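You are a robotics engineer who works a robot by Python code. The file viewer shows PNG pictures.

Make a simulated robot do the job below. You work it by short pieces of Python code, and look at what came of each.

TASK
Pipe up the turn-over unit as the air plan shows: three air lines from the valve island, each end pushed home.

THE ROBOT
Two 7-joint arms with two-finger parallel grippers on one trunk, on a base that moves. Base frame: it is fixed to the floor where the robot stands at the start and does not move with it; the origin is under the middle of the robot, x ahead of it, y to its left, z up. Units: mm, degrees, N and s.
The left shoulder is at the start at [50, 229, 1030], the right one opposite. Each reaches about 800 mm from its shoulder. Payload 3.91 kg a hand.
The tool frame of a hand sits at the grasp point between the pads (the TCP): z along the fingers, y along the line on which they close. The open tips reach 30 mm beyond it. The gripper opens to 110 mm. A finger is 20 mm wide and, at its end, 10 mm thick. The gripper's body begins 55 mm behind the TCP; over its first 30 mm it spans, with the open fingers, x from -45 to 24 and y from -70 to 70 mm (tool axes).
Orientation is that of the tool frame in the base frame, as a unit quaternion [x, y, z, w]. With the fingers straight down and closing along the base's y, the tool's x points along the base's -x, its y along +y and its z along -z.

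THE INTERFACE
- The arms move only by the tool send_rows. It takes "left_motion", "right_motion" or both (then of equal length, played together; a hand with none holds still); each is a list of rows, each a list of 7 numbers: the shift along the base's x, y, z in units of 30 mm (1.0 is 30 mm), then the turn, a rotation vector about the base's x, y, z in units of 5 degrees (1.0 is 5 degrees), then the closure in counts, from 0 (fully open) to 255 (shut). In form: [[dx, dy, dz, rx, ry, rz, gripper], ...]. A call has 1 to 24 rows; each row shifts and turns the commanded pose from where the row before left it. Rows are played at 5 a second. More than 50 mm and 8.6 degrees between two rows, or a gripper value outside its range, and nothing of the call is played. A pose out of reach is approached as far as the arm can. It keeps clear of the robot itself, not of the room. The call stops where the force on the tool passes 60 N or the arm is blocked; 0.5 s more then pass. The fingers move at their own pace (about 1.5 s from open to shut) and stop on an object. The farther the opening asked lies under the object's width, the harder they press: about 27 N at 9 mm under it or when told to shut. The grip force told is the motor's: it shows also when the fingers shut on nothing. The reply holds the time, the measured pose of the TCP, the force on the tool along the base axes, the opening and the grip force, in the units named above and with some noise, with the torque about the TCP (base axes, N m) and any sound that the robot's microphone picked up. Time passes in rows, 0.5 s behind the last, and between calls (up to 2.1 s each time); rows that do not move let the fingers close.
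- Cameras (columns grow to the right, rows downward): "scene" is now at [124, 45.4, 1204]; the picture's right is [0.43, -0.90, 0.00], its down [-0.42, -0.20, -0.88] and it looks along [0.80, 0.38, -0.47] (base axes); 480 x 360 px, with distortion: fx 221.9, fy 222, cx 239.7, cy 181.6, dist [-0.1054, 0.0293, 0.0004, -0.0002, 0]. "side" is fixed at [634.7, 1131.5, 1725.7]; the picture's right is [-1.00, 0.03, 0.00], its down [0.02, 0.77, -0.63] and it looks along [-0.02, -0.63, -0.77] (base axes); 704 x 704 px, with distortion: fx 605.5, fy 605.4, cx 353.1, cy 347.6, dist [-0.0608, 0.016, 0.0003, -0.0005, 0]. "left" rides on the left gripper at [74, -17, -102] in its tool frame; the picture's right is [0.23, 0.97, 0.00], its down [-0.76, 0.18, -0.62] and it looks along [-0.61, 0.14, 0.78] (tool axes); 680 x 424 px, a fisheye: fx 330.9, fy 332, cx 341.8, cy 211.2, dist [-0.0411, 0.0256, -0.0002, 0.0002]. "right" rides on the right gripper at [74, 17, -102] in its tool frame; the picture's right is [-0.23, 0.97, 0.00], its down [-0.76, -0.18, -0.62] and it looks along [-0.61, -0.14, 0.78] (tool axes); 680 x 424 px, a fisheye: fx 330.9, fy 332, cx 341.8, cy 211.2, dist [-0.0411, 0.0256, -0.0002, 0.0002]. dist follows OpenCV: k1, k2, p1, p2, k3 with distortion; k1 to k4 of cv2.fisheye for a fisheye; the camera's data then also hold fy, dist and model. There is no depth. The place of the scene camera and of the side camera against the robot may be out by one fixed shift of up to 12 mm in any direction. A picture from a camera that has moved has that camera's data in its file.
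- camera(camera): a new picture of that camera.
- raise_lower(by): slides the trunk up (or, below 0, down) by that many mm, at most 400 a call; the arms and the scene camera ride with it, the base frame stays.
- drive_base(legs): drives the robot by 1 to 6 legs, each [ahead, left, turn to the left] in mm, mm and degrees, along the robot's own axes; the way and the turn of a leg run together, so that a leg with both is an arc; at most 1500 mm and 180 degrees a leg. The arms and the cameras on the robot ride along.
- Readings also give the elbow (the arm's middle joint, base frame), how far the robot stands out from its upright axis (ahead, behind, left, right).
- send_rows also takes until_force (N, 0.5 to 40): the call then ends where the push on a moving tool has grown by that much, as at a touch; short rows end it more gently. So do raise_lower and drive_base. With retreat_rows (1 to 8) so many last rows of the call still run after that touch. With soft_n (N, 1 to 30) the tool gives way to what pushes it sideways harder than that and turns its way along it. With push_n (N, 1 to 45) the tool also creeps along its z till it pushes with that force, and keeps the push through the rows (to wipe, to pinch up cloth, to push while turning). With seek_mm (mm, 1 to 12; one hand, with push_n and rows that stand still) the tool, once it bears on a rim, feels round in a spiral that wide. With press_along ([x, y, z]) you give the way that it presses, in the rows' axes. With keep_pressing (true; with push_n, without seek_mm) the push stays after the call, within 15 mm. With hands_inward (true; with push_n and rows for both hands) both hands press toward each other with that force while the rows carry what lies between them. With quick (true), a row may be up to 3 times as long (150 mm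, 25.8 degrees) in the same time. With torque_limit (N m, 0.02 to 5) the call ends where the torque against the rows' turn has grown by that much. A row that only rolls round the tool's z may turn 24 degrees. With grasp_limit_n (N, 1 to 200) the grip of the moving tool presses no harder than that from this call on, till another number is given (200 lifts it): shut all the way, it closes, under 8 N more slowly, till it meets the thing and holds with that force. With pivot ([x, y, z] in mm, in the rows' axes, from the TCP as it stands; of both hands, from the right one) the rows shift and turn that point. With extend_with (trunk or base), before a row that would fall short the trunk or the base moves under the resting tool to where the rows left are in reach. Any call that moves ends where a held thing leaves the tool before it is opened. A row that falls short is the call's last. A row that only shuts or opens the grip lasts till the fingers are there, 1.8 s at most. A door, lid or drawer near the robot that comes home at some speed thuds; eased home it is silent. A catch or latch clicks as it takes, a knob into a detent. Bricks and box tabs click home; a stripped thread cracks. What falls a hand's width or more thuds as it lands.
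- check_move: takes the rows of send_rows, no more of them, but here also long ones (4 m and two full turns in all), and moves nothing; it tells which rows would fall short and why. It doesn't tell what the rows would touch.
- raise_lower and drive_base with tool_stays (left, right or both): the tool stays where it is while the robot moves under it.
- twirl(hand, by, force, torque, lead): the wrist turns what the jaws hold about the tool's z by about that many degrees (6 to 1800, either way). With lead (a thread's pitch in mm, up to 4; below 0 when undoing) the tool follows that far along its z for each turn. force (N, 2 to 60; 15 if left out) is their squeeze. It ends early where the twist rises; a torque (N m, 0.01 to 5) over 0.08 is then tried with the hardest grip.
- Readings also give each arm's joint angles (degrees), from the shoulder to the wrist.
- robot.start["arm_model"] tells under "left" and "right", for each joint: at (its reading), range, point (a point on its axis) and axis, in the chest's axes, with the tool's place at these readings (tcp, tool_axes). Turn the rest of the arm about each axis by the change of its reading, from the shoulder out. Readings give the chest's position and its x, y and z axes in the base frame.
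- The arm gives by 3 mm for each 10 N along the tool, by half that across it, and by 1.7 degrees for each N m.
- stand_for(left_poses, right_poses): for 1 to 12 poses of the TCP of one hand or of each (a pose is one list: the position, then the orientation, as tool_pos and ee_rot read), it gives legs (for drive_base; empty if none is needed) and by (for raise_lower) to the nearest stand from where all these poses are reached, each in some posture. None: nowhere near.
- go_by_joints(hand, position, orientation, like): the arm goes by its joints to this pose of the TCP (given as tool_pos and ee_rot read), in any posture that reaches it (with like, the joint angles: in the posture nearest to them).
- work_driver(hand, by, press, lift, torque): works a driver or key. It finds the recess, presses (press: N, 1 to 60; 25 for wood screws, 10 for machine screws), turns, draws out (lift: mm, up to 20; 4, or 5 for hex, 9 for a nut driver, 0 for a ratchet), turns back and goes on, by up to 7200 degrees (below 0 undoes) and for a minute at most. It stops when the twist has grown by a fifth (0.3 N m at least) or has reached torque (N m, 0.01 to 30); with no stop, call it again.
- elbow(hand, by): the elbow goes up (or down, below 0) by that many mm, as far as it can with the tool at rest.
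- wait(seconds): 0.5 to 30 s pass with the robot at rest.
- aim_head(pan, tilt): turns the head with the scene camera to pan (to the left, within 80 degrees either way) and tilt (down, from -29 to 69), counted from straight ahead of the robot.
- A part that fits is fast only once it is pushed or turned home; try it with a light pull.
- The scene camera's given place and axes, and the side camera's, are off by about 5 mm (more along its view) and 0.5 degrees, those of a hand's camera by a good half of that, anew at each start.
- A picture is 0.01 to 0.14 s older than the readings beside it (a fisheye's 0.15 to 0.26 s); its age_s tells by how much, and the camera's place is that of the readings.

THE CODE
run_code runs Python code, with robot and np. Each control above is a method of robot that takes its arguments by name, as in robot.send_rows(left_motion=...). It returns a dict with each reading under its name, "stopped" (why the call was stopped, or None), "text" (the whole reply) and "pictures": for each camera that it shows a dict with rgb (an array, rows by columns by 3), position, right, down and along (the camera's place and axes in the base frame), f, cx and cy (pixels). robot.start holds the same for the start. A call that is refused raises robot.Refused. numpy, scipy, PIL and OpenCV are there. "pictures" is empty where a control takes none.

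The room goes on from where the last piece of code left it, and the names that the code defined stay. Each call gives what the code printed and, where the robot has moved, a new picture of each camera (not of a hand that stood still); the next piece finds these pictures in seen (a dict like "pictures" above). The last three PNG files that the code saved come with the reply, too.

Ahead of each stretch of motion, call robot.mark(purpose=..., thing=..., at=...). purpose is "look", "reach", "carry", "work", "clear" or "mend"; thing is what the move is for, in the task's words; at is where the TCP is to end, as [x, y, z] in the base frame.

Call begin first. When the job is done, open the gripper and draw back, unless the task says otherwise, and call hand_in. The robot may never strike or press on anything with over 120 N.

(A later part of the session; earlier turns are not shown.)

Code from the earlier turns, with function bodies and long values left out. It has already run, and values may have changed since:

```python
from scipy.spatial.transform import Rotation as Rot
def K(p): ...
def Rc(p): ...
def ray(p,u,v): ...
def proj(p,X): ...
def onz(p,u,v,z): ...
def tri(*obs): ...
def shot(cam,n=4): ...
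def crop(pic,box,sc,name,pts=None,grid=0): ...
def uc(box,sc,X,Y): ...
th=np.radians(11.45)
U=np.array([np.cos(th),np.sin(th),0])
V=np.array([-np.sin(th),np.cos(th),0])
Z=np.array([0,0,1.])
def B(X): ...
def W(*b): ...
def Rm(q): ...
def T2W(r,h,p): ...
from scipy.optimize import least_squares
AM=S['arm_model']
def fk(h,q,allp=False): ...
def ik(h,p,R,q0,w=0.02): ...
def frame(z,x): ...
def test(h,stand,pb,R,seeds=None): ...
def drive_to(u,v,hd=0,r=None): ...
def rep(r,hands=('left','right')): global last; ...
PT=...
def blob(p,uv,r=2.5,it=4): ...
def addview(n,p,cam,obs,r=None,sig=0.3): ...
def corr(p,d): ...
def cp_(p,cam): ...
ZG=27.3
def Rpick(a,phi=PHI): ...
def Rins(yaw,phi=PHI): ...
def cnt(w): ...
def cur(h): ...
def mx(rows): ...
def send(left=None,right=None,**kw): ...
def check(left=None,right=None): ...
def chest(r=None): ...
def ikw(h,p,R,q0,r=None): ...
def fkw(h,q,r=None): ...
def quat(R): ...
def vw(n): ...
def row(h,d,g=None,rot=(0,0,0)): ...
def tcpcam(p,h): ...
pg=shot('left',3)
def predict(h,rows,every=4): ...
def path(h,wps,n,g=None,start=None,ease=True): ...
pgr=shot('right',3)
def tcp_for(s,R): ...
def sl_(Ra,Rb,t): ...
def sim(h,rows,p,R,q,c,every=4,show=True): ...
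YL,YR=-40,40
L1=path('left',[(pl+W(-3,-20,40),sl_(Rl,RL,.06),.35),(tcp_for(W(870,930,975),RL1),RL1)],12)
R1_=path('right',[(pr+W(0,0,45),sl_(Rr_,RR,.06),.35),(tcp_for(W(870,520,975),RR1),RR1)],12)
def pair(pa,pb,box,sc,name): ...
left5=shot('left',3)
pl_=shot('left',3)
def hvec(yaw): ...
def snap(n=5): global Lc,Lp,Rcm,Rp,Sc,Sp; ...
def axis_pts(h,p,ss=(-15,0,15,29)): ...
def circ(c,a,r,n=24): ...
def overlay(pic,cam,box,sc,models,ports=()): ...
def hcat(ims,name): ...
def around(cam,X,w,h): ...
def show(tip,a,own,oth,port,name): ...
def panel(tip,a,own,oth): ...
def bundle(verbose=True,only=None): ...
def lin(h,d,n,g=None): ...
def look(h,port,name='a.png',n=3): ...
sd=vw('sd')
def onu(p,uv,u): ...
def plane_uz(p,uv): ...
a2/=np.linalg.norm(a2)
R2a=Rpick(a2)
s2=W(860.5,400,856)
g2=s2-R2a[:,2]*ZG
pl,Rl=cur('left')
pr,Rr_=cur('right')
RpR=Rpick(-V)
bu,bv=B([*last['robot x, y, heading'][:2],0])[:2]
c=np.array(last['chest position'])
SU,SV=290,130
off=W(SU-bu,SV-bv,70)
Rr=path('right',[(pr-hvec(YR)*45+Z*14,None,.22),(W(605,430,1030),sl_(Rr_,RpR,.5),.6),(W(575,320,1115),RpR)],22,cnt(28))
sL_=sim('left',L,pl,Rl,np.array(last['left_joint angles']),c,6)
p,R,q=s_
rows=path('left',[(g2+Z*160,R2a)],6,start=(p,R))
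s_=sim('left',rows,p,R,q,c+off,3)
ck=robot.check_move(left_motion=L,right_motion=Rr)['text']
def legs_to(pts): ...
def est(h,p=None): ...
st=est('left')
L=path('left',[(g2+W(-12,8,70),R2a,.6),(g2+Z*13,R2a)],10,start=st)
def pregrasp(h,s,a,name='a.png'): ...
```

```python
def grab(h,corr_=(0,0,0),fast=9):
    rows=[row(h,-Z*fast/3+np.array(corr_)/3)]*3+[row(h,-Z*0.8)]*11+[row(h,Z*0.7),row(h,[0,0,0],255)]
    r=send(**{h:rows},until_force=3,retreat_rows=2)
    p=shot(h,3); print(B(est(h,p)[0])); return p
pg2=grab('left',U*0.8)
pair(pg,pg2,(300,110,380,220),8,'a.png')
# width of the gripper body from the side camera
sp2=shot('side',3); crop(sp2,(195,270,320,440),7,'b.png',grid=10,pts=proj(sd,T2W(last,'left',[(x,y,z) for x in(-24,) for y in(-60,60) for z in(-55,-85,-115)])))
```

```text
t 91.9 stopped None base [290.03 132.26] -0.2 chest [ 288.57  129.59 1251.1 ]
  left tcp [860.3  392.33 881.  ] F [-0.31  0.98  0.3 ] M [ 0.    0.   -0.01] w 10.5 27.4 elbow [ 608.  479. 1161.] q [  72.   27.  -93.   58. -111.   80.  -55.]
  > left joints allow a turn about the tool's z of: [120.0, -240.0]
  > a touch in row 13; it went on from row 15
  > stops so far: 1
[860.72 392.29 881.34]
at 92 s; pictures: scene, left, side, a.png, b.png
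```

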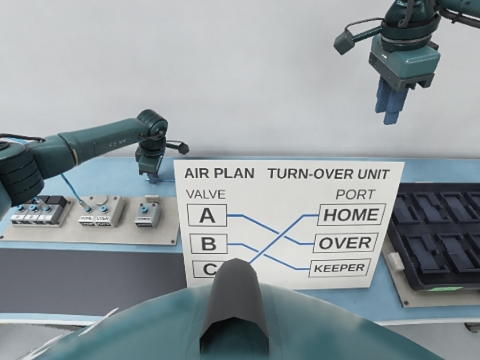

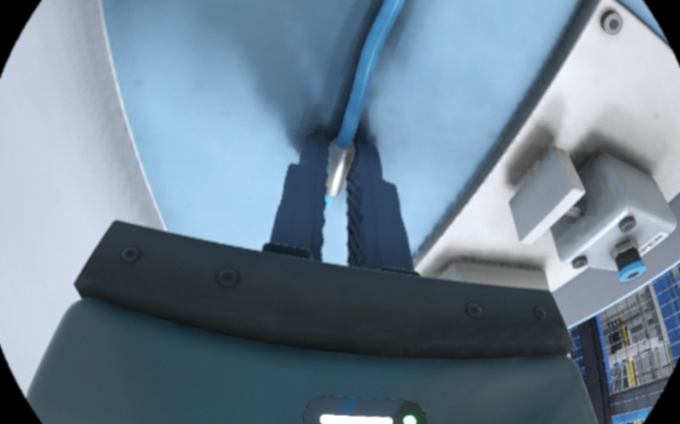

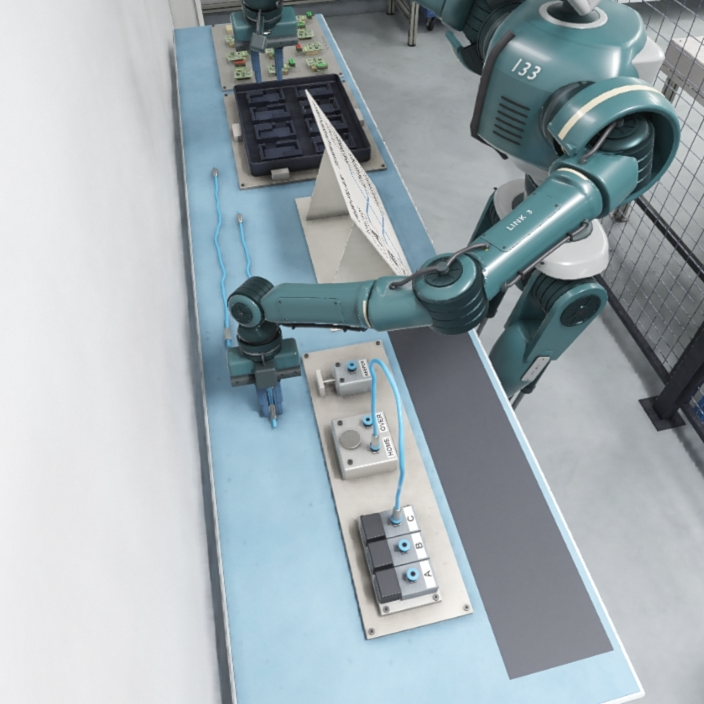

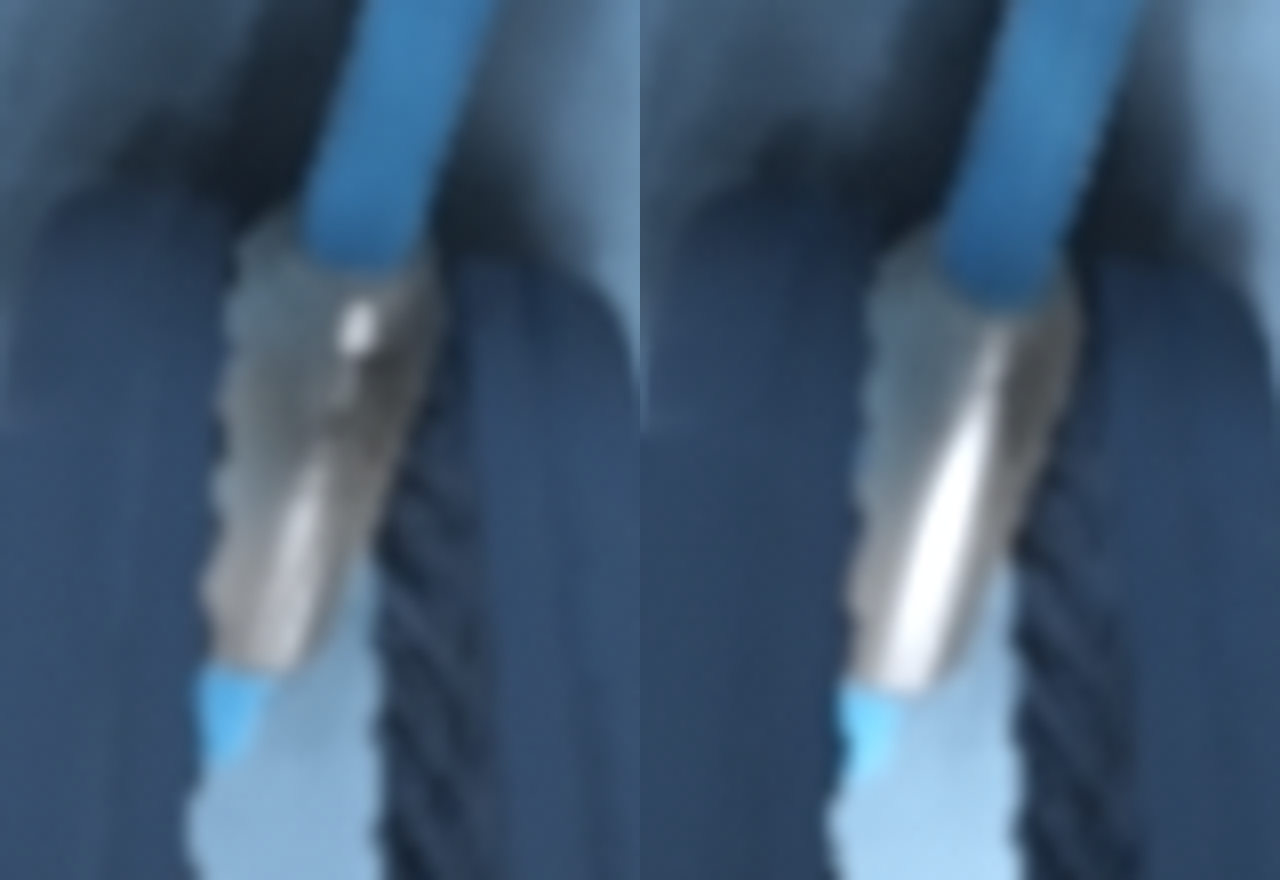

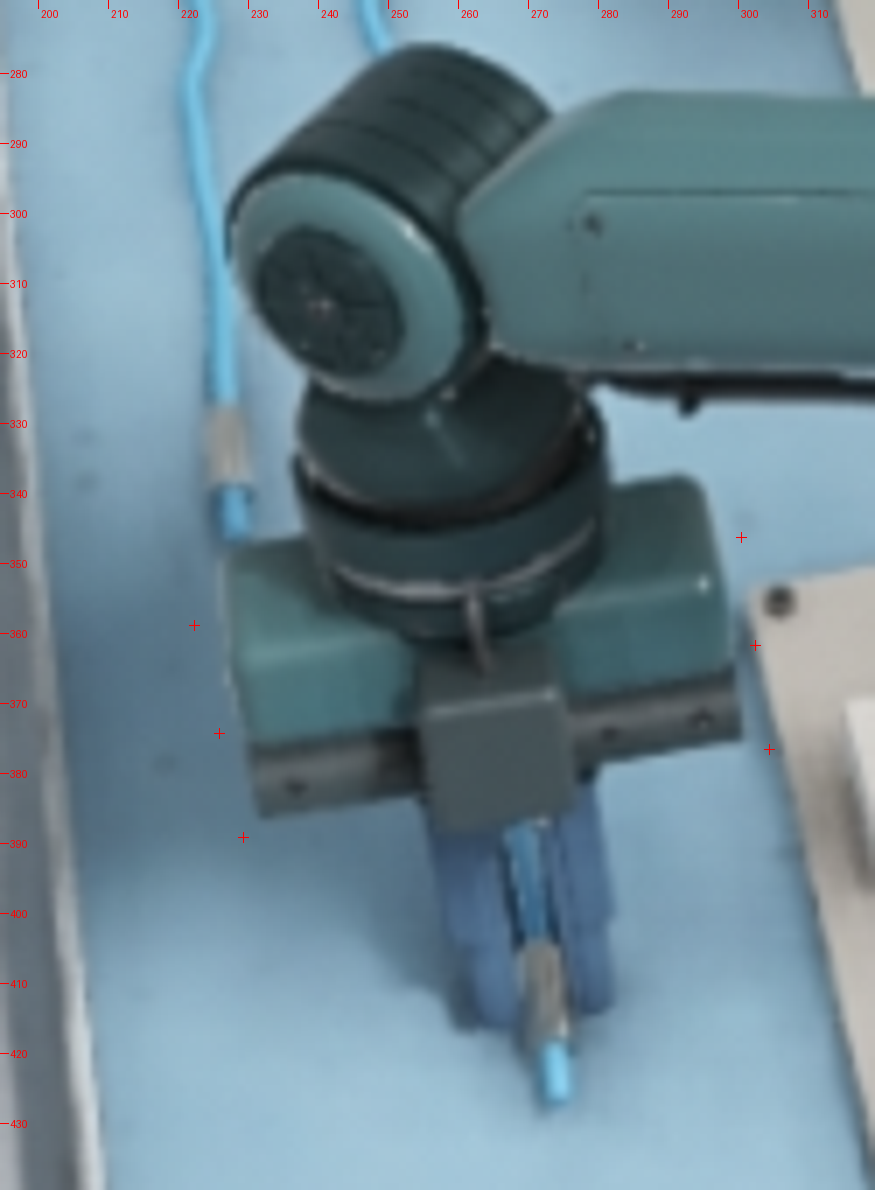

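```python
robot.mark(purpose='carry',thing='second air line',at=W(862,905,1055).tolist())
pl,Rl=cur('left')
send(path('left',[(W(861,396,950),None,.45),(W(865,412,1055),None)],10))
print(last['left_elbow'][2])
if last['left_elbow'][2]>1215:
    rep(robot.drive_base(legs=legs_to([(287,625,0)])))
```

```text
t 94.3 stopped None base [290.03 132.26] -0.2 chest [ 288.57  129.59 1251.1 ]
  left tcp [ 866.43  412.51 1057.1 ] F [0.79 0.35 0.  ] M [-0.02  0.01 -0.01] w 10.5 27.1 elbow [ 606.  518. 1244.] q [  88.   34.  -88.   69. -105.   98.  -58.]
  > left joints allow a turn about the tool's z of: [110.0, -240.0]
  > stops so far: 1
1243.7
t 99.2 stopped None base [287.88 616.83] -0.2 chest [ 285.88  617.54 1251.5 ]
  left tcp [ 862.3   903.91 1056.5 ] F [-0.2  -0.98  0.3 ] M [0.03 0.03 0.04] w 10.5 26.7 elbow [ 599. 1006. 1240.] q [  88.   34.  -88.   69. -105.   98.  -58.]
  right tcp [ 757.63  349.35 1189.2 ] F [-0.14 -0.18  0.2 ] M [0.01 0.02 0.01] w 28.6 0.1 elbow [ 559.  184. 1321.] q [106.  46. -91.  96. -87. 111. -42.]
  > stops so far: 1
at 99 s; pictures: scene, right, left, side
```

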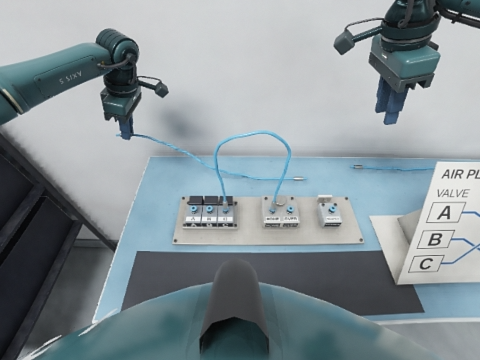

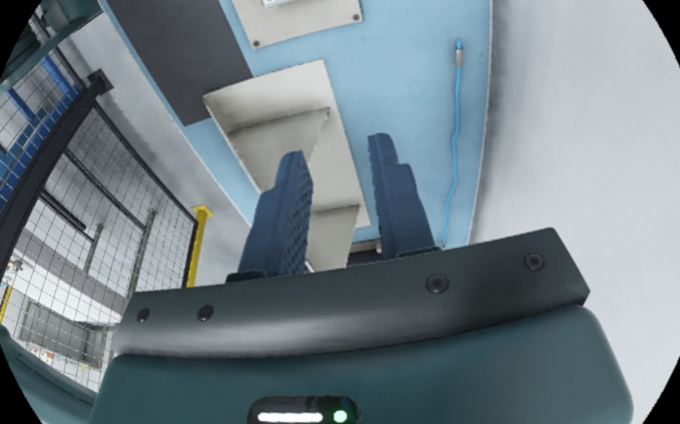

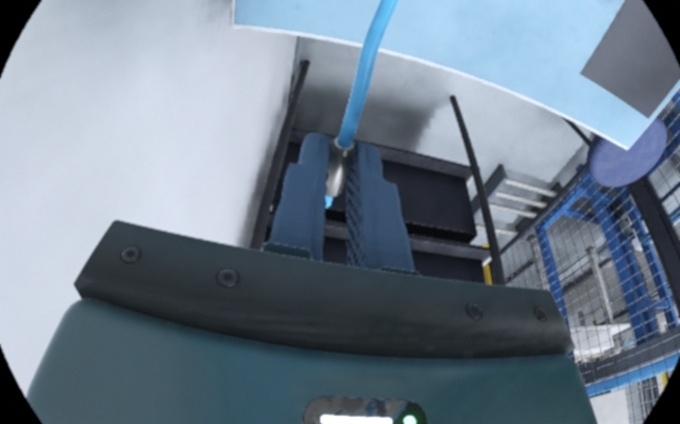

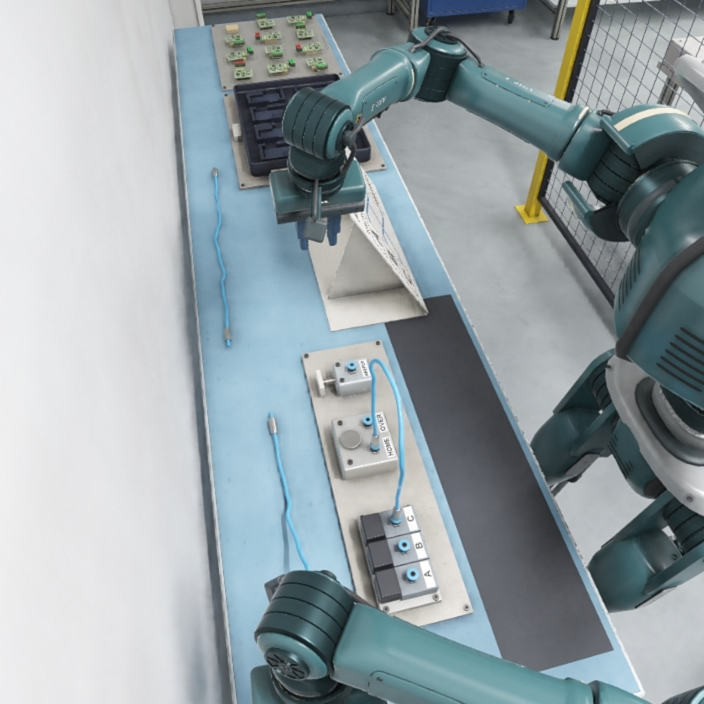

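```python
sp3=shot('side',5); sc3=shot('scene',5); c3=cp_(sc3,'scene')
crop(sp3,(255,405,300,480),13,'a.png',grid=5); crop(sc3,(200,150,320,200),10,'b.png',grid=10,pts=proj(c3,[PT[k] for k in 'KO']))
```

```text
at 99 s; pictures: a.png, b.png
```

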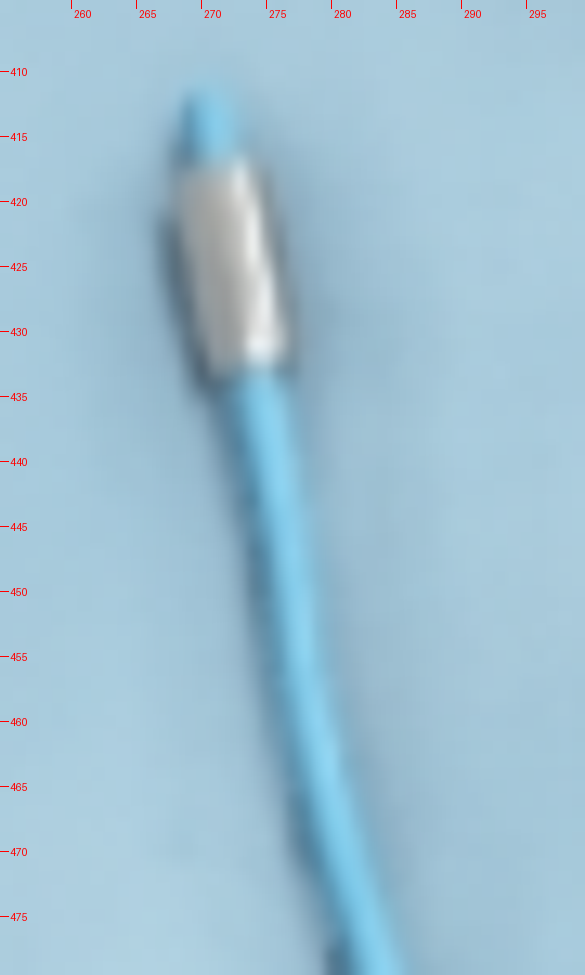

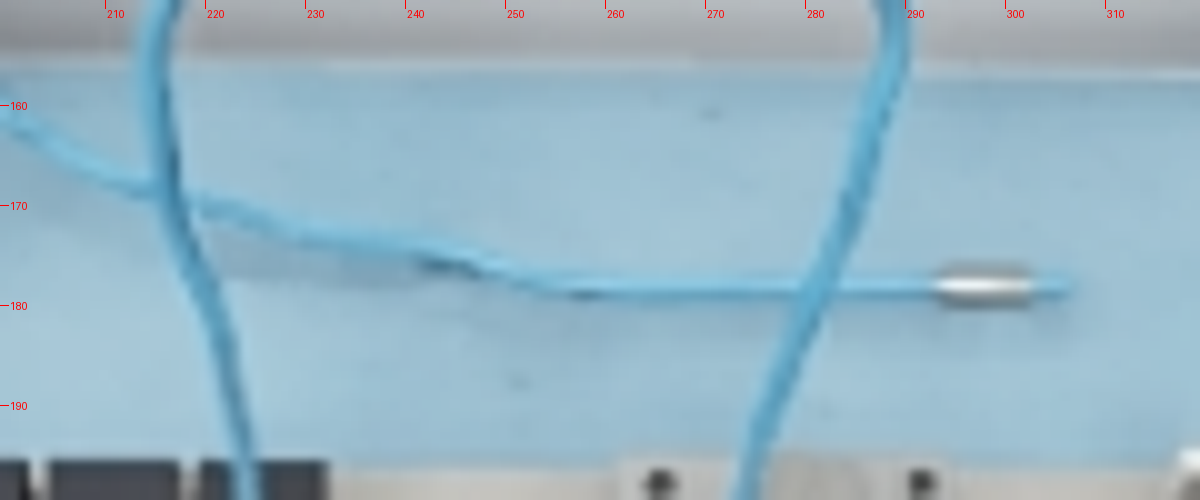

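```python
tp,md,re=onz(sd,270,412,856),onz(sd,272.2,425,856),onz(sd,274,433,856)
print(B([tp,md,re]),B([onz(c3,306.3,178,856),onz(c3,298,178,856),onz(c3,293,178,856)]))
ab=tp-re; ab/=np.linalg.norm(ab); Rb=Rpick(ab); sb_=md; gb=sb_-Rb[:,2]*ZG
ARCH1=np.array([[716,651,910],[716,653,960],[716,664,1089],[716,651,1120],[716,620,1138],[716,580,1148],[716,539,1125],[716,519,1094],[716,524,1020],[716,530,950],[716,530,910.]])
def dens(P,n=8): return np.concatenate([np.linspace(P[i],P[i+1],n) for i in range(len(P)-1)])
OBST={'arch1':dens(ARCH1),'sign':np.concatenate([dens(np.array([[535,243,852],[686,243,1113],[686,-178,1113.]]),40),dens(np.array([[686,243,1113],[690,200,1100],[715,200,852.]]),20)])}
def clear(h,q,fake=None):
    p,R,P=fkw(h,q,fake)
    sph=[(x,58) for x in np.linspace(P[1],P[3],8)]+[(P[3],66)]+[(x,r_) for x,r_ in zip(np.linspace(P[3],P[5],10),np.linspace(50,38,10))]+[(P[5],45)]
    sph+=[(p+R@np.array([0,y,z]),27) for y in(-35,0,35) for z in(-75,-105,-135)]+[(p+R@np.array([88,0,-115]),32),(p+R@np.array([50,0,-135]),15),(p+R@np.array([-30,0,-85]),25)]
    C=B(np.array([s[0] for s in sph])); r_=np.array([s[1] for s in sph])
    return {k:int((np.linalg.norm(C[:,None]-O[None],axis=2).min(1)-r_).min()) for k,O in OBST.items()}
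def sim(h,rows,p,R,q,c,every=4,axes=None):
    fake={'chest position':c,'chest axes':axes if axes is not None else last['chest axes']}; mn={}
    for i,r_ in enumerate(rows):
        p=p+np.array(r_[:3])*30; R=Rot.from_rotvec(np.radians(np.array(r_[3:6])*5)).as_matrix()@R
        q,e=ikw(h,p,R,q,fake); cl=clear(h,q,fake)
        for k in cl: mn[k]=min(mn.get(k,1e9),cl[k])
        if (i%every==every-1 or i==len(rows)-1):
            P=fkw(h,q,fake)[2]; print(h,i+1,'tcp',B(p).round(),'elbow',B(P[3]).round(),q.round(),round(e,1),cl)
    print('  min',mn); sim.mn=mn
    return p,R,q
def here(h): return (*est(h),np.array(last[h+'_joint angles'],float),np.array(last['chest position']))
st=here('right')
Rr=path('right',[(gb+W(-25,-25,170),sl_(st[1],Rb,.6),.48),(gb+Z*13,Rb)],14,start=st[:2]); print(mx(Rr))
sim('right',Rr,*st,every=2)
if min(sim.mn.values())>15:
    robot.mark(purpose='reach',thing='second air line, right end',at=gb.tolist())
    send(right=Rr); p3,c3_=pregrasp('right',sb_,ab)
```

```text
[[865.03 400.1  856.  ]
 [865.11 426.59 856.  ]
 [864.44 442.65 856.  ]] [[864.37 401.68 856.  ]
 [864.1  428.64 856.  ]
 [863.95 444.8  856.  ]]
(np.float64(29.0), np.float64(0.1))
right 2 tcp [ 780.  365. 1162.] elbow [ 575.  198. 1307.] [103.  42. -92.  91. -90. 108. -42.] 0.0 {'arch1': 120, 'sign': 157}
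right 4 tcp [ 809.  385. 1121.] elbow [ 596.  222. 1291.] [ 99.  36. -94.  85. -93. 103. -43.] 0.0 {'arch1': 99, 'sign': 134}
right 6 tcp [ 834.  403. 1072.] elbow [ 613.  248. 1270.] [ 94.  31. -96.  77. -96.  98. -44.] 0.0 {'arch1': 92, 'sign': 107}
right 8 tcp [ 848.  416. 1020.] elbow [ 623.  270. 1245.] [ 89.  26. -98.  71. -99.  93. -45.] 0.0 {'arch1': 99, 'sign': 82}
right 10 tcp [858. 426. 970.] elbow [ 630.  291. 1219.] [  84.   22.  -99.   64. -101.   88.  -46.] 0.0 {'arch1': 95, 'sign': 63}
right 12 tcp [864. 432. 926.] elbow [ 632.  310. 1196.] [  80.   18. -101.   58. -102.   83.  -48.] 0.0 {'arch1': 84, 'sign': 53}
right 14 tcp [865. 434. 895.] elbow [ 631.  322. 1179.] [  77.   16. -101.   53. -103.   80.  -49.] 0.0 {'arch1': 73, 'sign': 50}
  min {'arch1': 73, 'sign': 50}
t 102.6 stopped None base [287.9  616.93] -0.2 chest [ 285.94  618.85 1253.1 ]
  right tcp [865.33 434.26 895.6 ] F [ 0.12 -0.43 -0.4 ] M [-0.   -0.01 -0.05] w 28.6 0.1 elbow [ 633.  327. 1190.] q [  79.   16. -106.   53.  -99.   78.  -49.]
  > right joints allow a turn about the tool's z of: [220.0, -120.0]
  > stops so far: 1
tcp [865.38 433.82 895.39]
at 103 s; pictures: scene, right, side, a.png
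```

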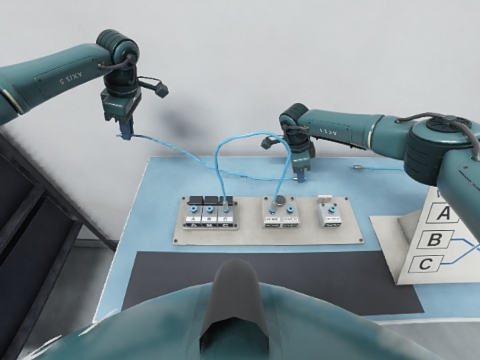

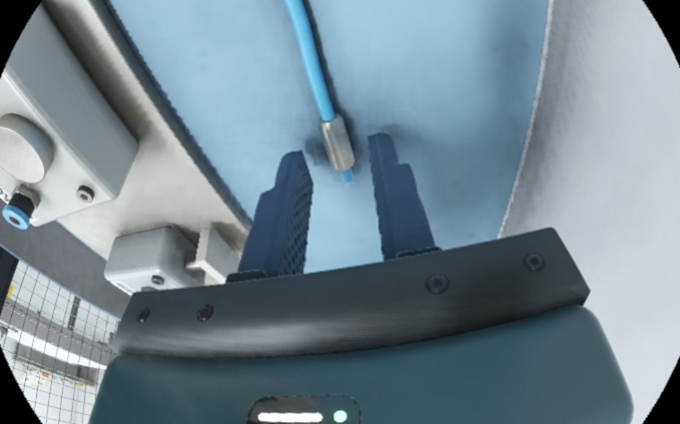

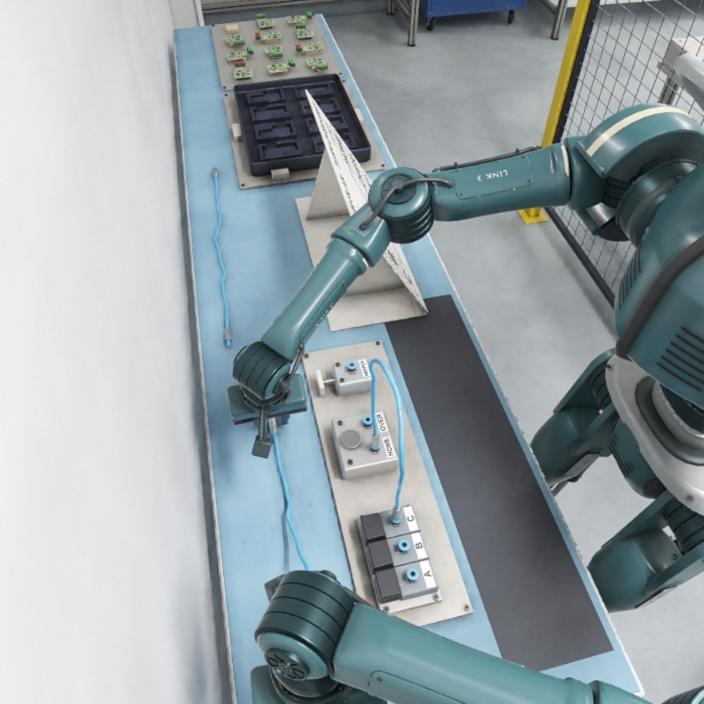

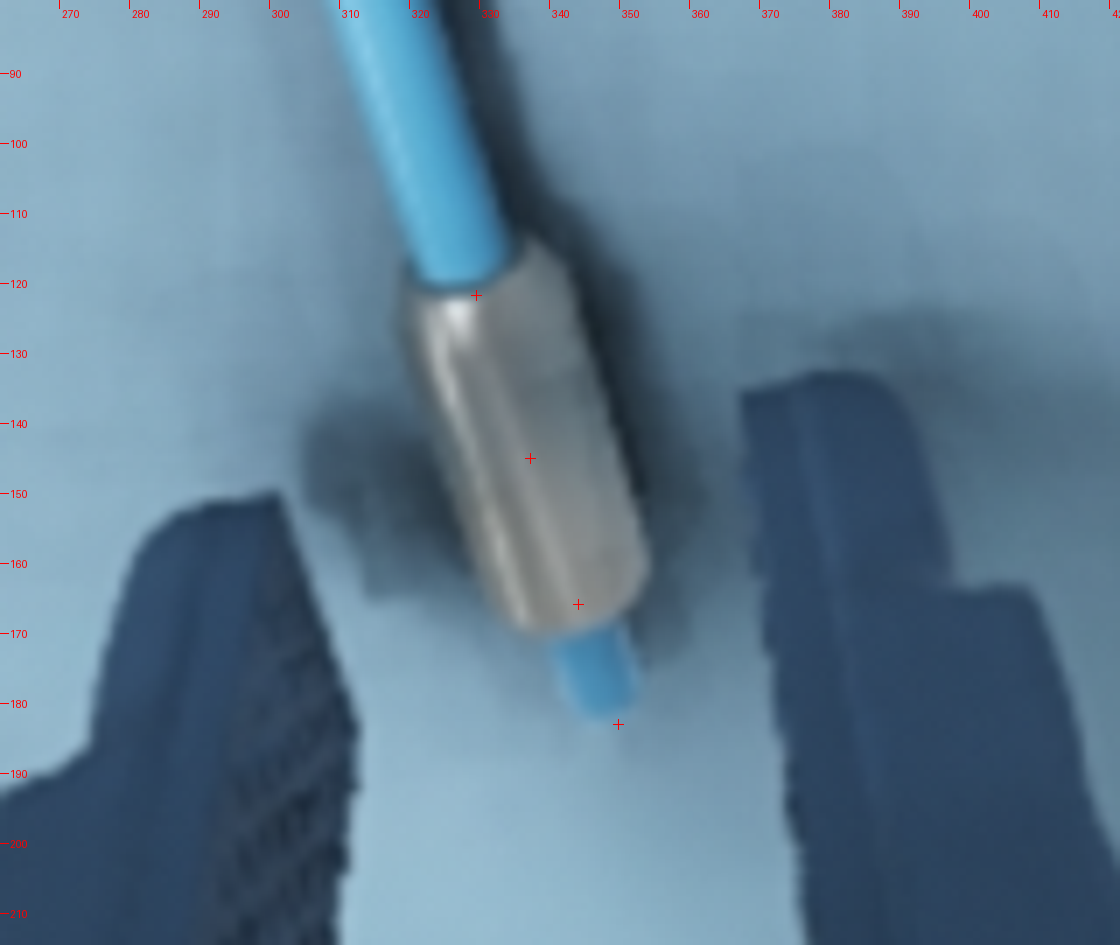

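```python
pgr2=grab('right',V*5.3-U*0.3)
pair(pgr,pgr2,(300,110,380,220),8,'a.png')
```

```text
t 106.6 stopped None base [287.9  616.93] -0.2 chest [ 285.94  618.85 1253.1 ]
  right tcp [864.16 439.6  882.6 ] F [ 0.02 -0.41  0.  ] M [-0.01  0.   -0.01] w 10.5 26.8 elbow [ 633.  334. 1180.] q [  77.   14. -106.   50. -100.   77.  -49.]
  > right joints allow a turn about the tool's z of: [220.0, -120.0]
  > a touch in row 13; it went on from row 15
  > stops so far: 1
[864.62 438.93 882.49]
at 107 s; pictures: scene, right, side, a.png
```

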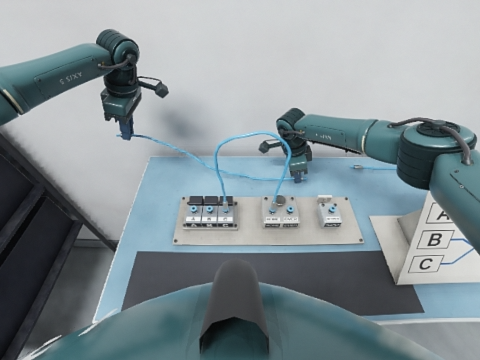

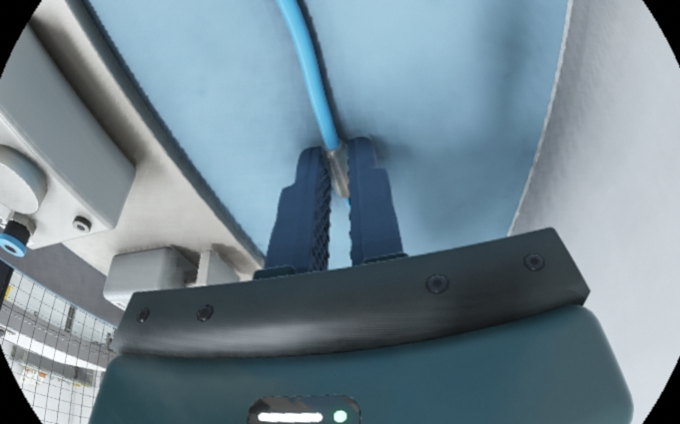

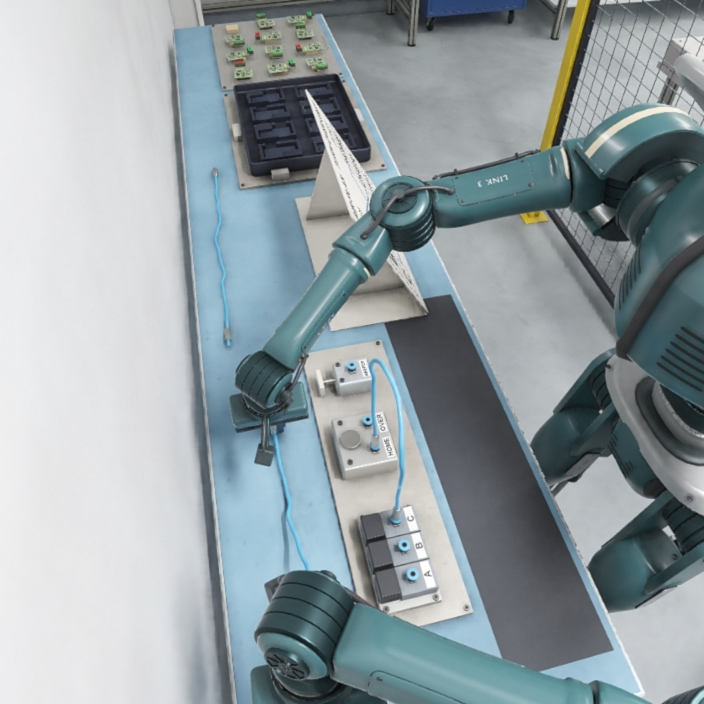

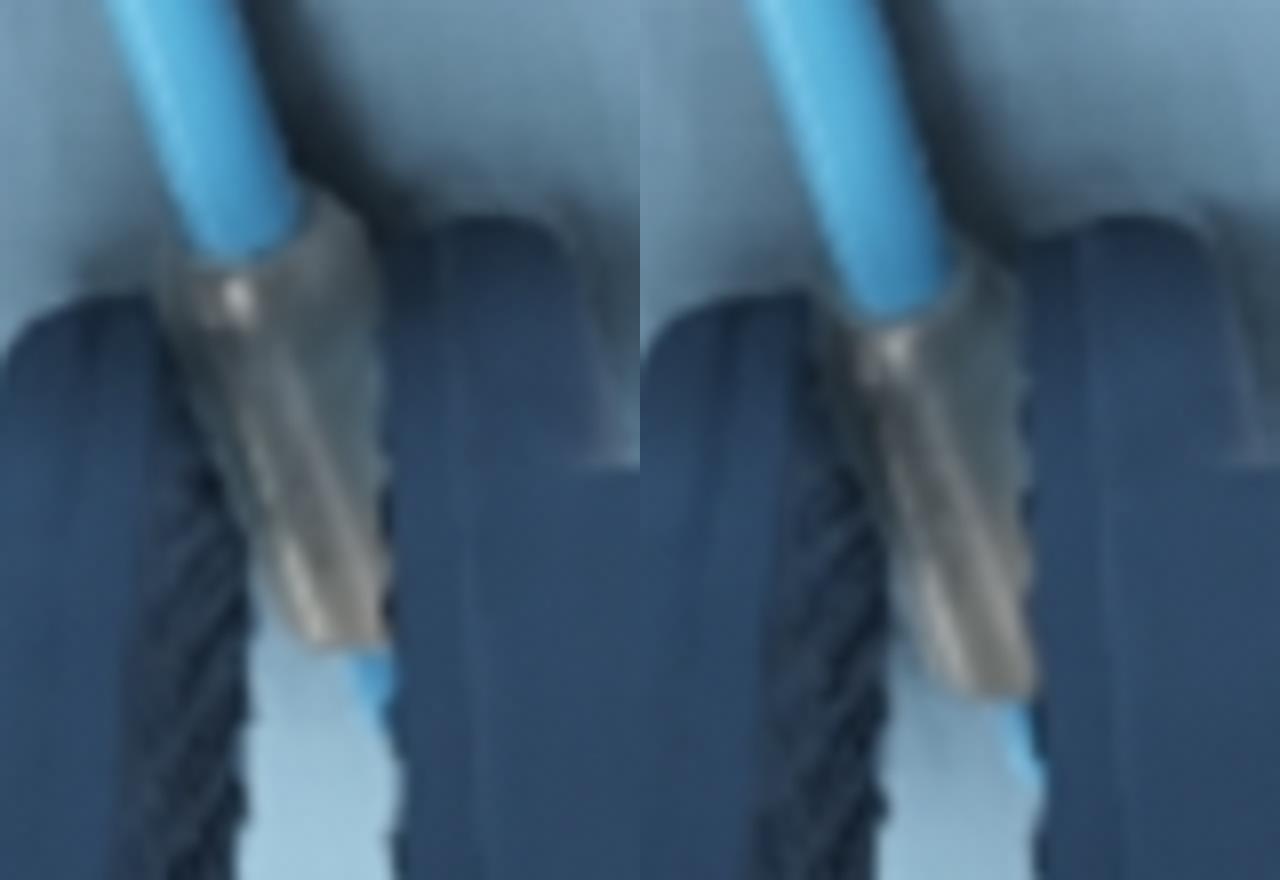

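```python
stL=here('left'); stR=here('right'); c=stL[3]
YL,YR=-45,14; RL,RR=Rins(YL),Rins(YR)
def plan(du,dv,dz,ev=8):
    global L1,R1_
    RL1=sl_(stL[1],RL,.3); RR1=sl_(stR[1],RR,.3)
    L1=path('left',[(tcp_for(W(722-du,810-dv,1000-dz),RL1),RL1)],12,start=stL[:2])
    R1_=path('right',[(stR[0]+W(0,-3,45),sl_(stR[1],RR,.06),.3),(tcp_for(W(722-du,385-dv,1000-dz),RR1),RR1)],12,start=stR[:2])
    d=W(du,dv,dz)
    for h,rows,st,k,Rt in(('left',L1,stL,'B',RL),('right',R1_,stR,'K',RR)):
        p,R,q=sim(h,rows,*st,every=12)
        m={}
        for t in np.linspace(0,1,8):
            for kk,x in clear(h,q,{'chest position':c+d*np.array([t,t,0]),'chest axes':last['chest axes']}).items(): m[kk]=min(m.get(kk,1e9),x)
        print('  drive',m)
        rows=path(h,[(tcp_for(PT[k]+Z*15,Rt),Rt)],16,start=(p+d,R)); sim(h,rows,p+d,R,q,c+d,every=ev)
for a_ in [(-160,70,0),(-160,90,-100)]:
    print('-----',a_); plan(*a_)
```

```text
----- (-160, 70, 0)
left 12 tcp [ 877.  745. 1026.] elbow [ 616.  972. 1202.] [  79.   27.  -79.   73. -101.   79.  -35.] 0.0 {'arch1': 115, 'sign': 443}
  min {'arch1': 115, 'sign': 443}
  drive {'arch1': 63, 'sign': 443}
left 8 tcp [707. 763. 979.] elbow [ 411. 1078. 1129.] [  61.   34.  -72.   86. -111.   44.  -17.] 0.0 {'arch1': 81, 'sign': 491}
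left 16 tcp [698. 711. 932.] elbow [ 346. 1039. 1023.] [  34.   26.  -57.   83. -134.   10.   -4.] 0.0 {'arch1': 99, 'sign': 468}
  min {'arch1': 72, 'sign': 468}
right 12 tcp [ 874.  313. 1026.] elbow [ 552.  166. 1243.] [ 88.  50. -95.  79. -94.  67. -41.] 0.0 {'arch1': 179, 'sign': 68}
  min {'arch1': 70, 'sign': 55}
  drive {'arch1': 53, 'sign': 67}
right 8 tcp [703. 374. 979.] elbow [ 321.  190. 1204.] [  71.   64.  -91.   93. -108.   26.   -9.] 0.0 {'arch1': 107, 'sign': 42}
right 16 tcp [691. 366. 932.] elbow [ 228.  243. 1037.] [   9.   46.  -24.   92. -164.    8.   30.] 0.0 {'arch1': 152, 'sign': 35}
  min {'arch1': 57, 'sign': 34}
----- (-160, 90, -100)
left 12 tcp [ 877.  725. 1126.] elbow [ 627.  955. 1250.] [ 88.  24. -76.  71. -97.  88. -33.] 0.0 {'arch1': 130, 'sign': 445}
  min {'arch1': 130, 'sign': 445}
  drive {'arch1': 118, 'sign': 445}
left 8 tcp [707. 763. 979.] elbow [ 431. 1093. 1070.] [  70.   33.  -69.   91. -108.   55.  -10.] 0.0 {'arch1': 81, 'sign': 491}
left 16 tcp [698. 711. 932.] elbow [ 370. 1064.  946.] [  41.   27.  -55.   96. -146.   25.   15.] 0.0 {'arch1': 99, 'sign': 468}
  min {'arch1': 72, 'sign': 468}
right 12 tcp [ 874.  293. 1126.] elbow [ 545.  161. 1279.] [ 97.  51. -91.  77. -89.  78. -44.] 0.0 {'arch1': 232, 'sign': 135}
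  min {'arch1': 70, 'sign': 54}
  drive {'arch1': 120, 'sign': 100}
right 8 tcp [703. 374. 979.] elbow [ 303.  197. 1139.] [ 83.  70. -89.  97. -96.  38. -17.] 0.0 {'arch1': 107, 'sign': 42}
right 16 tcp [691. 366. 932.] elbow [ 236.  209. 1013.] [  16.   63.  -30.  103. -164.   16.   48.] 0.0 {'arch1': 152, 'sign': 35}
  min {'arch1': 57, 'sign': 34}
at 107 s; pictures: none, as the robot has not moved
```

```python
YL,YR=-48,17; RL,RR=Rins(YL),Rins(YR)
for a_ in [(-165,120,0),(-165,120,-100)]:
    print('-----',a_); plan(*a_,ev=4)
print('stool',B(tri((cp_(left5,'left'),603,313),(cp_(pl_,'left'),568,297))[0]))
```

```text
----- (-165, 120, 0)
left 12 tcp [ 883.  695. 1027.] elbow [ 631.  931. 1202.] [  79.   19.  -79.   67. -102.   79.  -33.] 0.0 {'arch1': 98, 'sign': 401}
  min {'arch1': 98, 'sign': 401}
  drive {'arch1': 53, 'sign': 401}
left 4 tcp [ 714.  794. 1007.] elbow [ 451. 1073. 1173.] [  73.   23.  -76.   74. -104.   66.  -26.] 0.0 {'arch1': 76, 'sign': 482}
left 8 tcp [708. 763. 979.] elbow [ 425. 1091. 1124.] [  62.   27.  -73.   81. -112.   45.  -16.] 0.0 {'arch1': 82, 'sign': 493}
left 12 tcp [703. 733. 951.] elbow [ 391. 1082. 1067.] [  48.   25.  -67.   82. -124.   24.   -8.] 0.0 {'arch1': 94, 'sign': 494}
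left 16 tcp [699. 712. 932.] elbow [ 363. 1056. 1026.] [  38.   20.  -61.   77. -131.    9.   -7.] 0.0 {'arch1': 101, 'sign': 473}
  min {'arch1': 73, 'sign': 473}
right 12 tcp [ 880.  262. 1026.] elbow [ 542.  157. 1241.] [ 87.  52. -94.  73. -90.  67. -51.] 0.0 {'arch1': 218, 'sign': 67}
  min {'arch1': 70, 'sign': 55}
  drive {'arch1': 54, 'sign': 57}
right 4 tcp [ 710.  379. 1007.] elbow [ 345.  254. 1225.] [ 81.  59. -91.  79. -88.  52. -44.] 0.0 {'arch1': 74, 'sign': 63}
right 8 tcp [703. 374. 979.] elbow [ 306.  234. 1205.] [ 70.  66. -89.  85. -83.  26. -38.] 0.0 {'arch1': 110, 'sign': 37}
right 12 tcp [696. 369. 951.] elbow [ 273.  233. 1156.] [ 43.  67. -68.  86. -66.   5. -50.] 0.0 {'arch1': 152, 'sign': 27}
right 16 tcp [692. 365. 932.] elbow [ 228.  275. 1058.] [ 11.  51. -25.  83. -60.   7. -70.] 0.0 {'arch1': 157, 'sign': 27}
  min {'arch1': 58, 'sign': 27}
----- (-165, 120, -100)
left 12 tcp [ 883.  695. 1127.] elbow [ 636.  928. 1251.] [ 89.  18. -76.  66. -97.  88. -33.] 0.0 {'arch1': 123, 'sign': 422}
  min {'arch1': 123, 'sign': 422}
  drive {'arch1': 107, 'sign': 422}
left 4 tcp [ 714.  794. 1007.] elbow [ 460. 1074. 1120.] [ 82.  23. -73.  76. -99.  76. -24.] 0.0 {'arch1': 76, 'sign': 482}
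left 8 tcp [708. 763. 979.] elbow [ 439. 1099. 1069.] [  71.   28.  -69.   87. -107.   55.  -12.] 0.0 {'arch1': 82, 'sign': 493}
left 12 tcp [703. 733. 951.] elbow [ 411. 1099. 1007.] [  57.   28.  -65.   92. -125.   35.    2.] 0.0 {'arch1': 94, 'sign': 494}
left 16 tcp [699. 712. 932.] elbow [ 380. 1074.  950.] [  44.   23.  -57.   91. -141.   24.   10.] 0.0 {'arch1': 101, 'sign': 473}
  min {'arch1': 73, 'sign': 473}
right 12 tcp [ 880.  262. 1126.] elbow [ 542.  158. 1278.] [ 97.  52. -91.  72. -87.  79. -51.] 0.0 {'arch1': 256, 'sign': 134}
  min {'arch1': 70, 'sign': 54}
  drive {'arch1': 121, 'sign': 95}
right 4 tcp [ 710.  379. 1007.] elbow [ 342.  250. 1159.] [ 92.  60. -89.  81. -85.  65. -43.] 0.0 {'arch1': 74, 'sign': 63}
right 8 tcp [703. 374. 979.] elbow [ 294.  225. 1138.] [ 82.  70. -88.  90. -84.  39. -31.] 0.0 {'arch1': 110, 'sign': 37}
right 12 tcp [696. 369. 951.] elbow [ 265.  215. 1123.] [ 72.  75. -90.  96. -94.  10. -11.] 0.0 {'arch1': 152, 'sign': 27}
right 16 tcp [692. 365. 932.] elbow [ 232.  229. 1036.] [  20.   67.  -34.   97. -137.    7.   25.] 0.0 {'arch1': 157, 'sign': 27}
  min {'arch1': 58, 'sign': 27}
stool [-121.11 1086.55  457.5 ]
at 107 s; pictures: none, as the robot has not moved
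```

```python
pn=shot('left',2); crop(pn,(560,60,680,240),5,'a.png',grid=10); crop(pl_,(500,220,680,370),5,'b.png',grid=10)
def swivel(h,p,R,q,c,dz):
    fake={'chest position':c,'chest axes':last['chest axes']}; z0=fkw(h,q,fake)[2][3][2]; rg=np.array(AM[h]['range'])
    for t in np.linspace(0,1,6)[1:]:
        def f(x):
            a,b,P=fkw(h,x,fake); return np.r_[a-p,Rot.from_matrix(b@R.T).as_rotvec()*300,0.3*(P[3][2]-z0-dz*t),0.01*(x-q)]
        q=least_squares(f,np.clip(q,rg[:,0]+1,rg[:,1]-1),bounds=(rg[:,0],rg[:,1]),max_nfev=50).x
    print('  swivel',q.round(),B(fkw(h,q,fake)[2][3]).round(),clear(h,q,fake)); return q
YL,YR=-45,14; RL,RR=Rins(YL),Rins(YR)
du,dv=-163,73; d=W(du,dv,0)
RL1=sl_(stL[1],RL,.3); RR1=sl_(stR[1],RR,.3)
L1=path('left',[(tcp_for(W(724-du,810-dv,995),RL1),RL1)],12,start=stL[:2])
R1_=path('right',[(stR[0]+W(0,-3,45),sl_(stR[1],RR,.06),.3),(tcp_for(W(724-du,388-dv,995),RR1),RR1)],12,start=stR[:2])
for h,rows,st,k,Rt,dz in(('left',L1,stL,'B',RL,-70),('right',R1_,stR,'K',RR,-170)):
    p,R,q=sim(h,rows,*st,every=12)
    q=swivel(h,p+d,R,q,c+d,dz)
    rows=path(h,[(tcp_for(PT[k]+Z*15,Rt),Rt)],16,start=(p+d,R)); sim(h,rows,p+d,R,q,c+d,every=4)
```

```text
left 12 tcp [ 882.  742. 1021.] elbow [ 618.  965. 1200.] [  79.   26.  -79.   71. -102.   78.  -35.] 0.0 {'arch1': 118, 'sign': 442}
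  min {'arch1': 118, 'sign': 442}
  swivel [  63.   19.  -50.   71. -124.   93.  -42.] [ 444. 1008. 1130.] {'arch1': 69, 'sign': 475}
left 4 tcp [ 715.  794. 1003.] elbow [ 421. 1020. 1095.] [  55.   21.  -45.   78. -124.   82.  -36.] 0.0 {'arch1': 73, 'sign': 481}
left 8 tcp [708. 763. 977.] elbow [ 378. 1024. 1044.] [  42.   22.  -39.   85. -126.   63.  -30.] 0.0 {'arch1': 80, 'sign': 491}
left 12 tcp [702. 732. 950.] elbow [ 331. 1006. 1000.] [  29.   18.  -35.   86. -127.   41.  -31.] 0.0 {'arch1': 93, 'sign': 490}
left 16 tcp [698. 711. 932.] elbow [305. 987. 980.] [  23.   14.  -35.   82. -119.   23.  -38.] 0.0 {'arch1': 99, 'sign': 468}
  min {'arch1': 70, 'sign': 468}
right 12 tcp [ 879.  313. 1021.] elbow [ 556.  170. 1241.] [ 87.  49. -95.  77. -94.  66. -41.] 0.0 {'arch1': 181, 'sign': 65}
  min {'arch1': 70, 'sign': 55}
  swivel [  47.   24.  -13.   77. -147.  103.  -62.] [ 394.  343. 1071.] {'arch1': 48, 'sign': 81}
right 4 tcp [ 711.  382. 1003.] elbow [ 360.  344. 1035.] [  36.   23.   -3.   84. -145.   93.  -56.] 0.0 {'arch1': 69, 'sign': 66}
right 8 tcp [704. 376. 977.] elbow [306. 367. 989.] [  23.   18.    9.   91. -141.   77.  -52.] 0.0 {'arch1': 105, 'sign': 42}
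right 12 tcp [696. 370. 950.] elbow [261. 411. 960.] [  13.    8.   19.   93. -135.   58.  -53.] 0.0 {'arch1': 148, 'sign': 34}
right 16 tcp [691. 366. 932.] elbow [241. 445. 950.] [   9.    2.   24.   91. -125.   45.  -59.] 0.0 {'arch1': 152, 'sign': 35}
  min {'arch1': 52, 'sign': 34}
at 107 s; pictures: a.png, b.png
```

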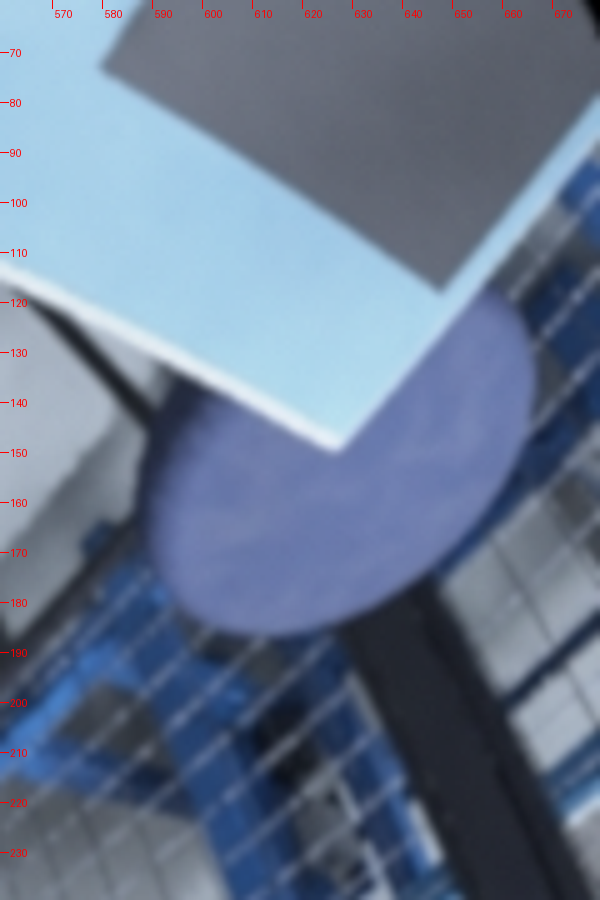

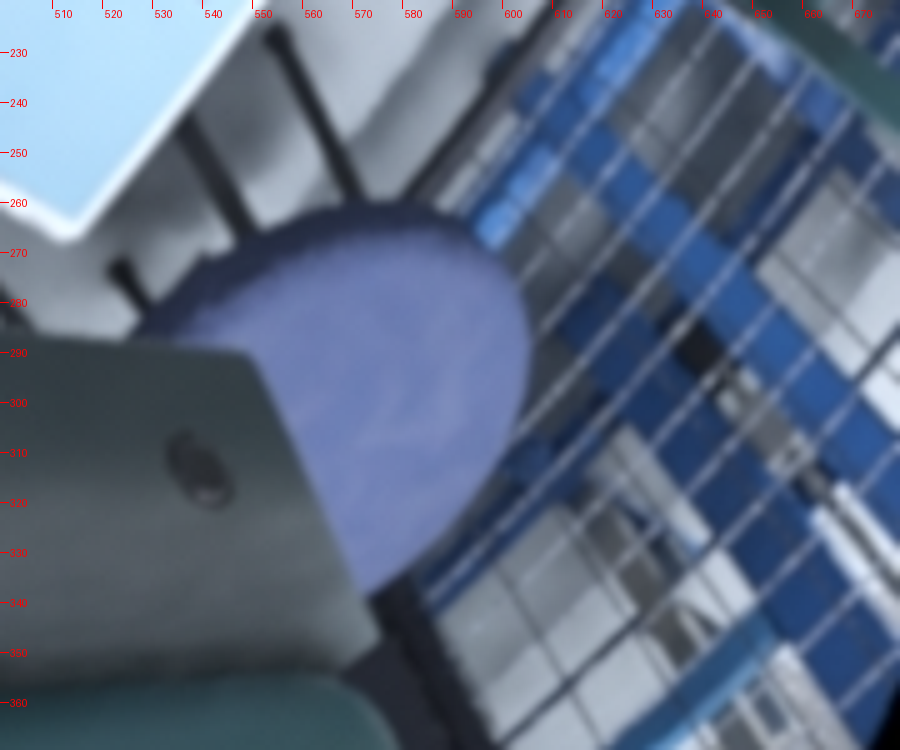

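```python
pc=cp_(pl_,'left'); print('stool feet',B(onz(pc,555,227,0)),B(onz(pc,524,274,0)),'seat',B(tri((cp_(pn,'left'),629,149),(pc,562,303))[0]))
ck=robot.check_move(left_motion=L1,right_motion=R1_)['text']; print(ck,mx(L1),mx(R1_))
if 'every row' in ck:
    robot.mark(purpose='carry',thing='second air line',at=tcp_for(PT['B']+Z*46,RL).tolist())
    send(L1,R1_)
```

```text
stool feet [-277.36  987.97    0.  ] [-308.9  1241.12    0.  ] seat [-100.02 1095.22  466.9 ]
every row is in reach (np.float64(17.4), np.float64(3.1)) (np.float64(24.3), np.float64(4.0))
t 109.5 stopped None base [287.9  616.93] -0.2 chest [ 285.9   618.66 1253.1 ]
  left tcp [ 881.94  740.46 1021.  ] F [-0.06  0.22  1.  ] M [ 0.04 -0.01  0.  ] w 10.5 26.9 elbow [ 622.  965. 1198.] q [  79.   26.  -79.   70. -102.   78.  -36.]
  right tcp [ 879.63  313.93 1021.  ] F [0.79 0.35 0.2 ] M [ 0.02  0.01 -0.01] w 10.5 26.7 elbow [ 555.  167. 1241.] q [ 87.  49. -94.  77. -94.  66. -41.]
  > left joints allow a turn about the tool's z of: [130.0, -210.0]
  > right joints allow a turn about the tool's z of: [210.0, -130.0]
  > stops so far: 1
at 109 s; pictures: scene, right, left, side
```

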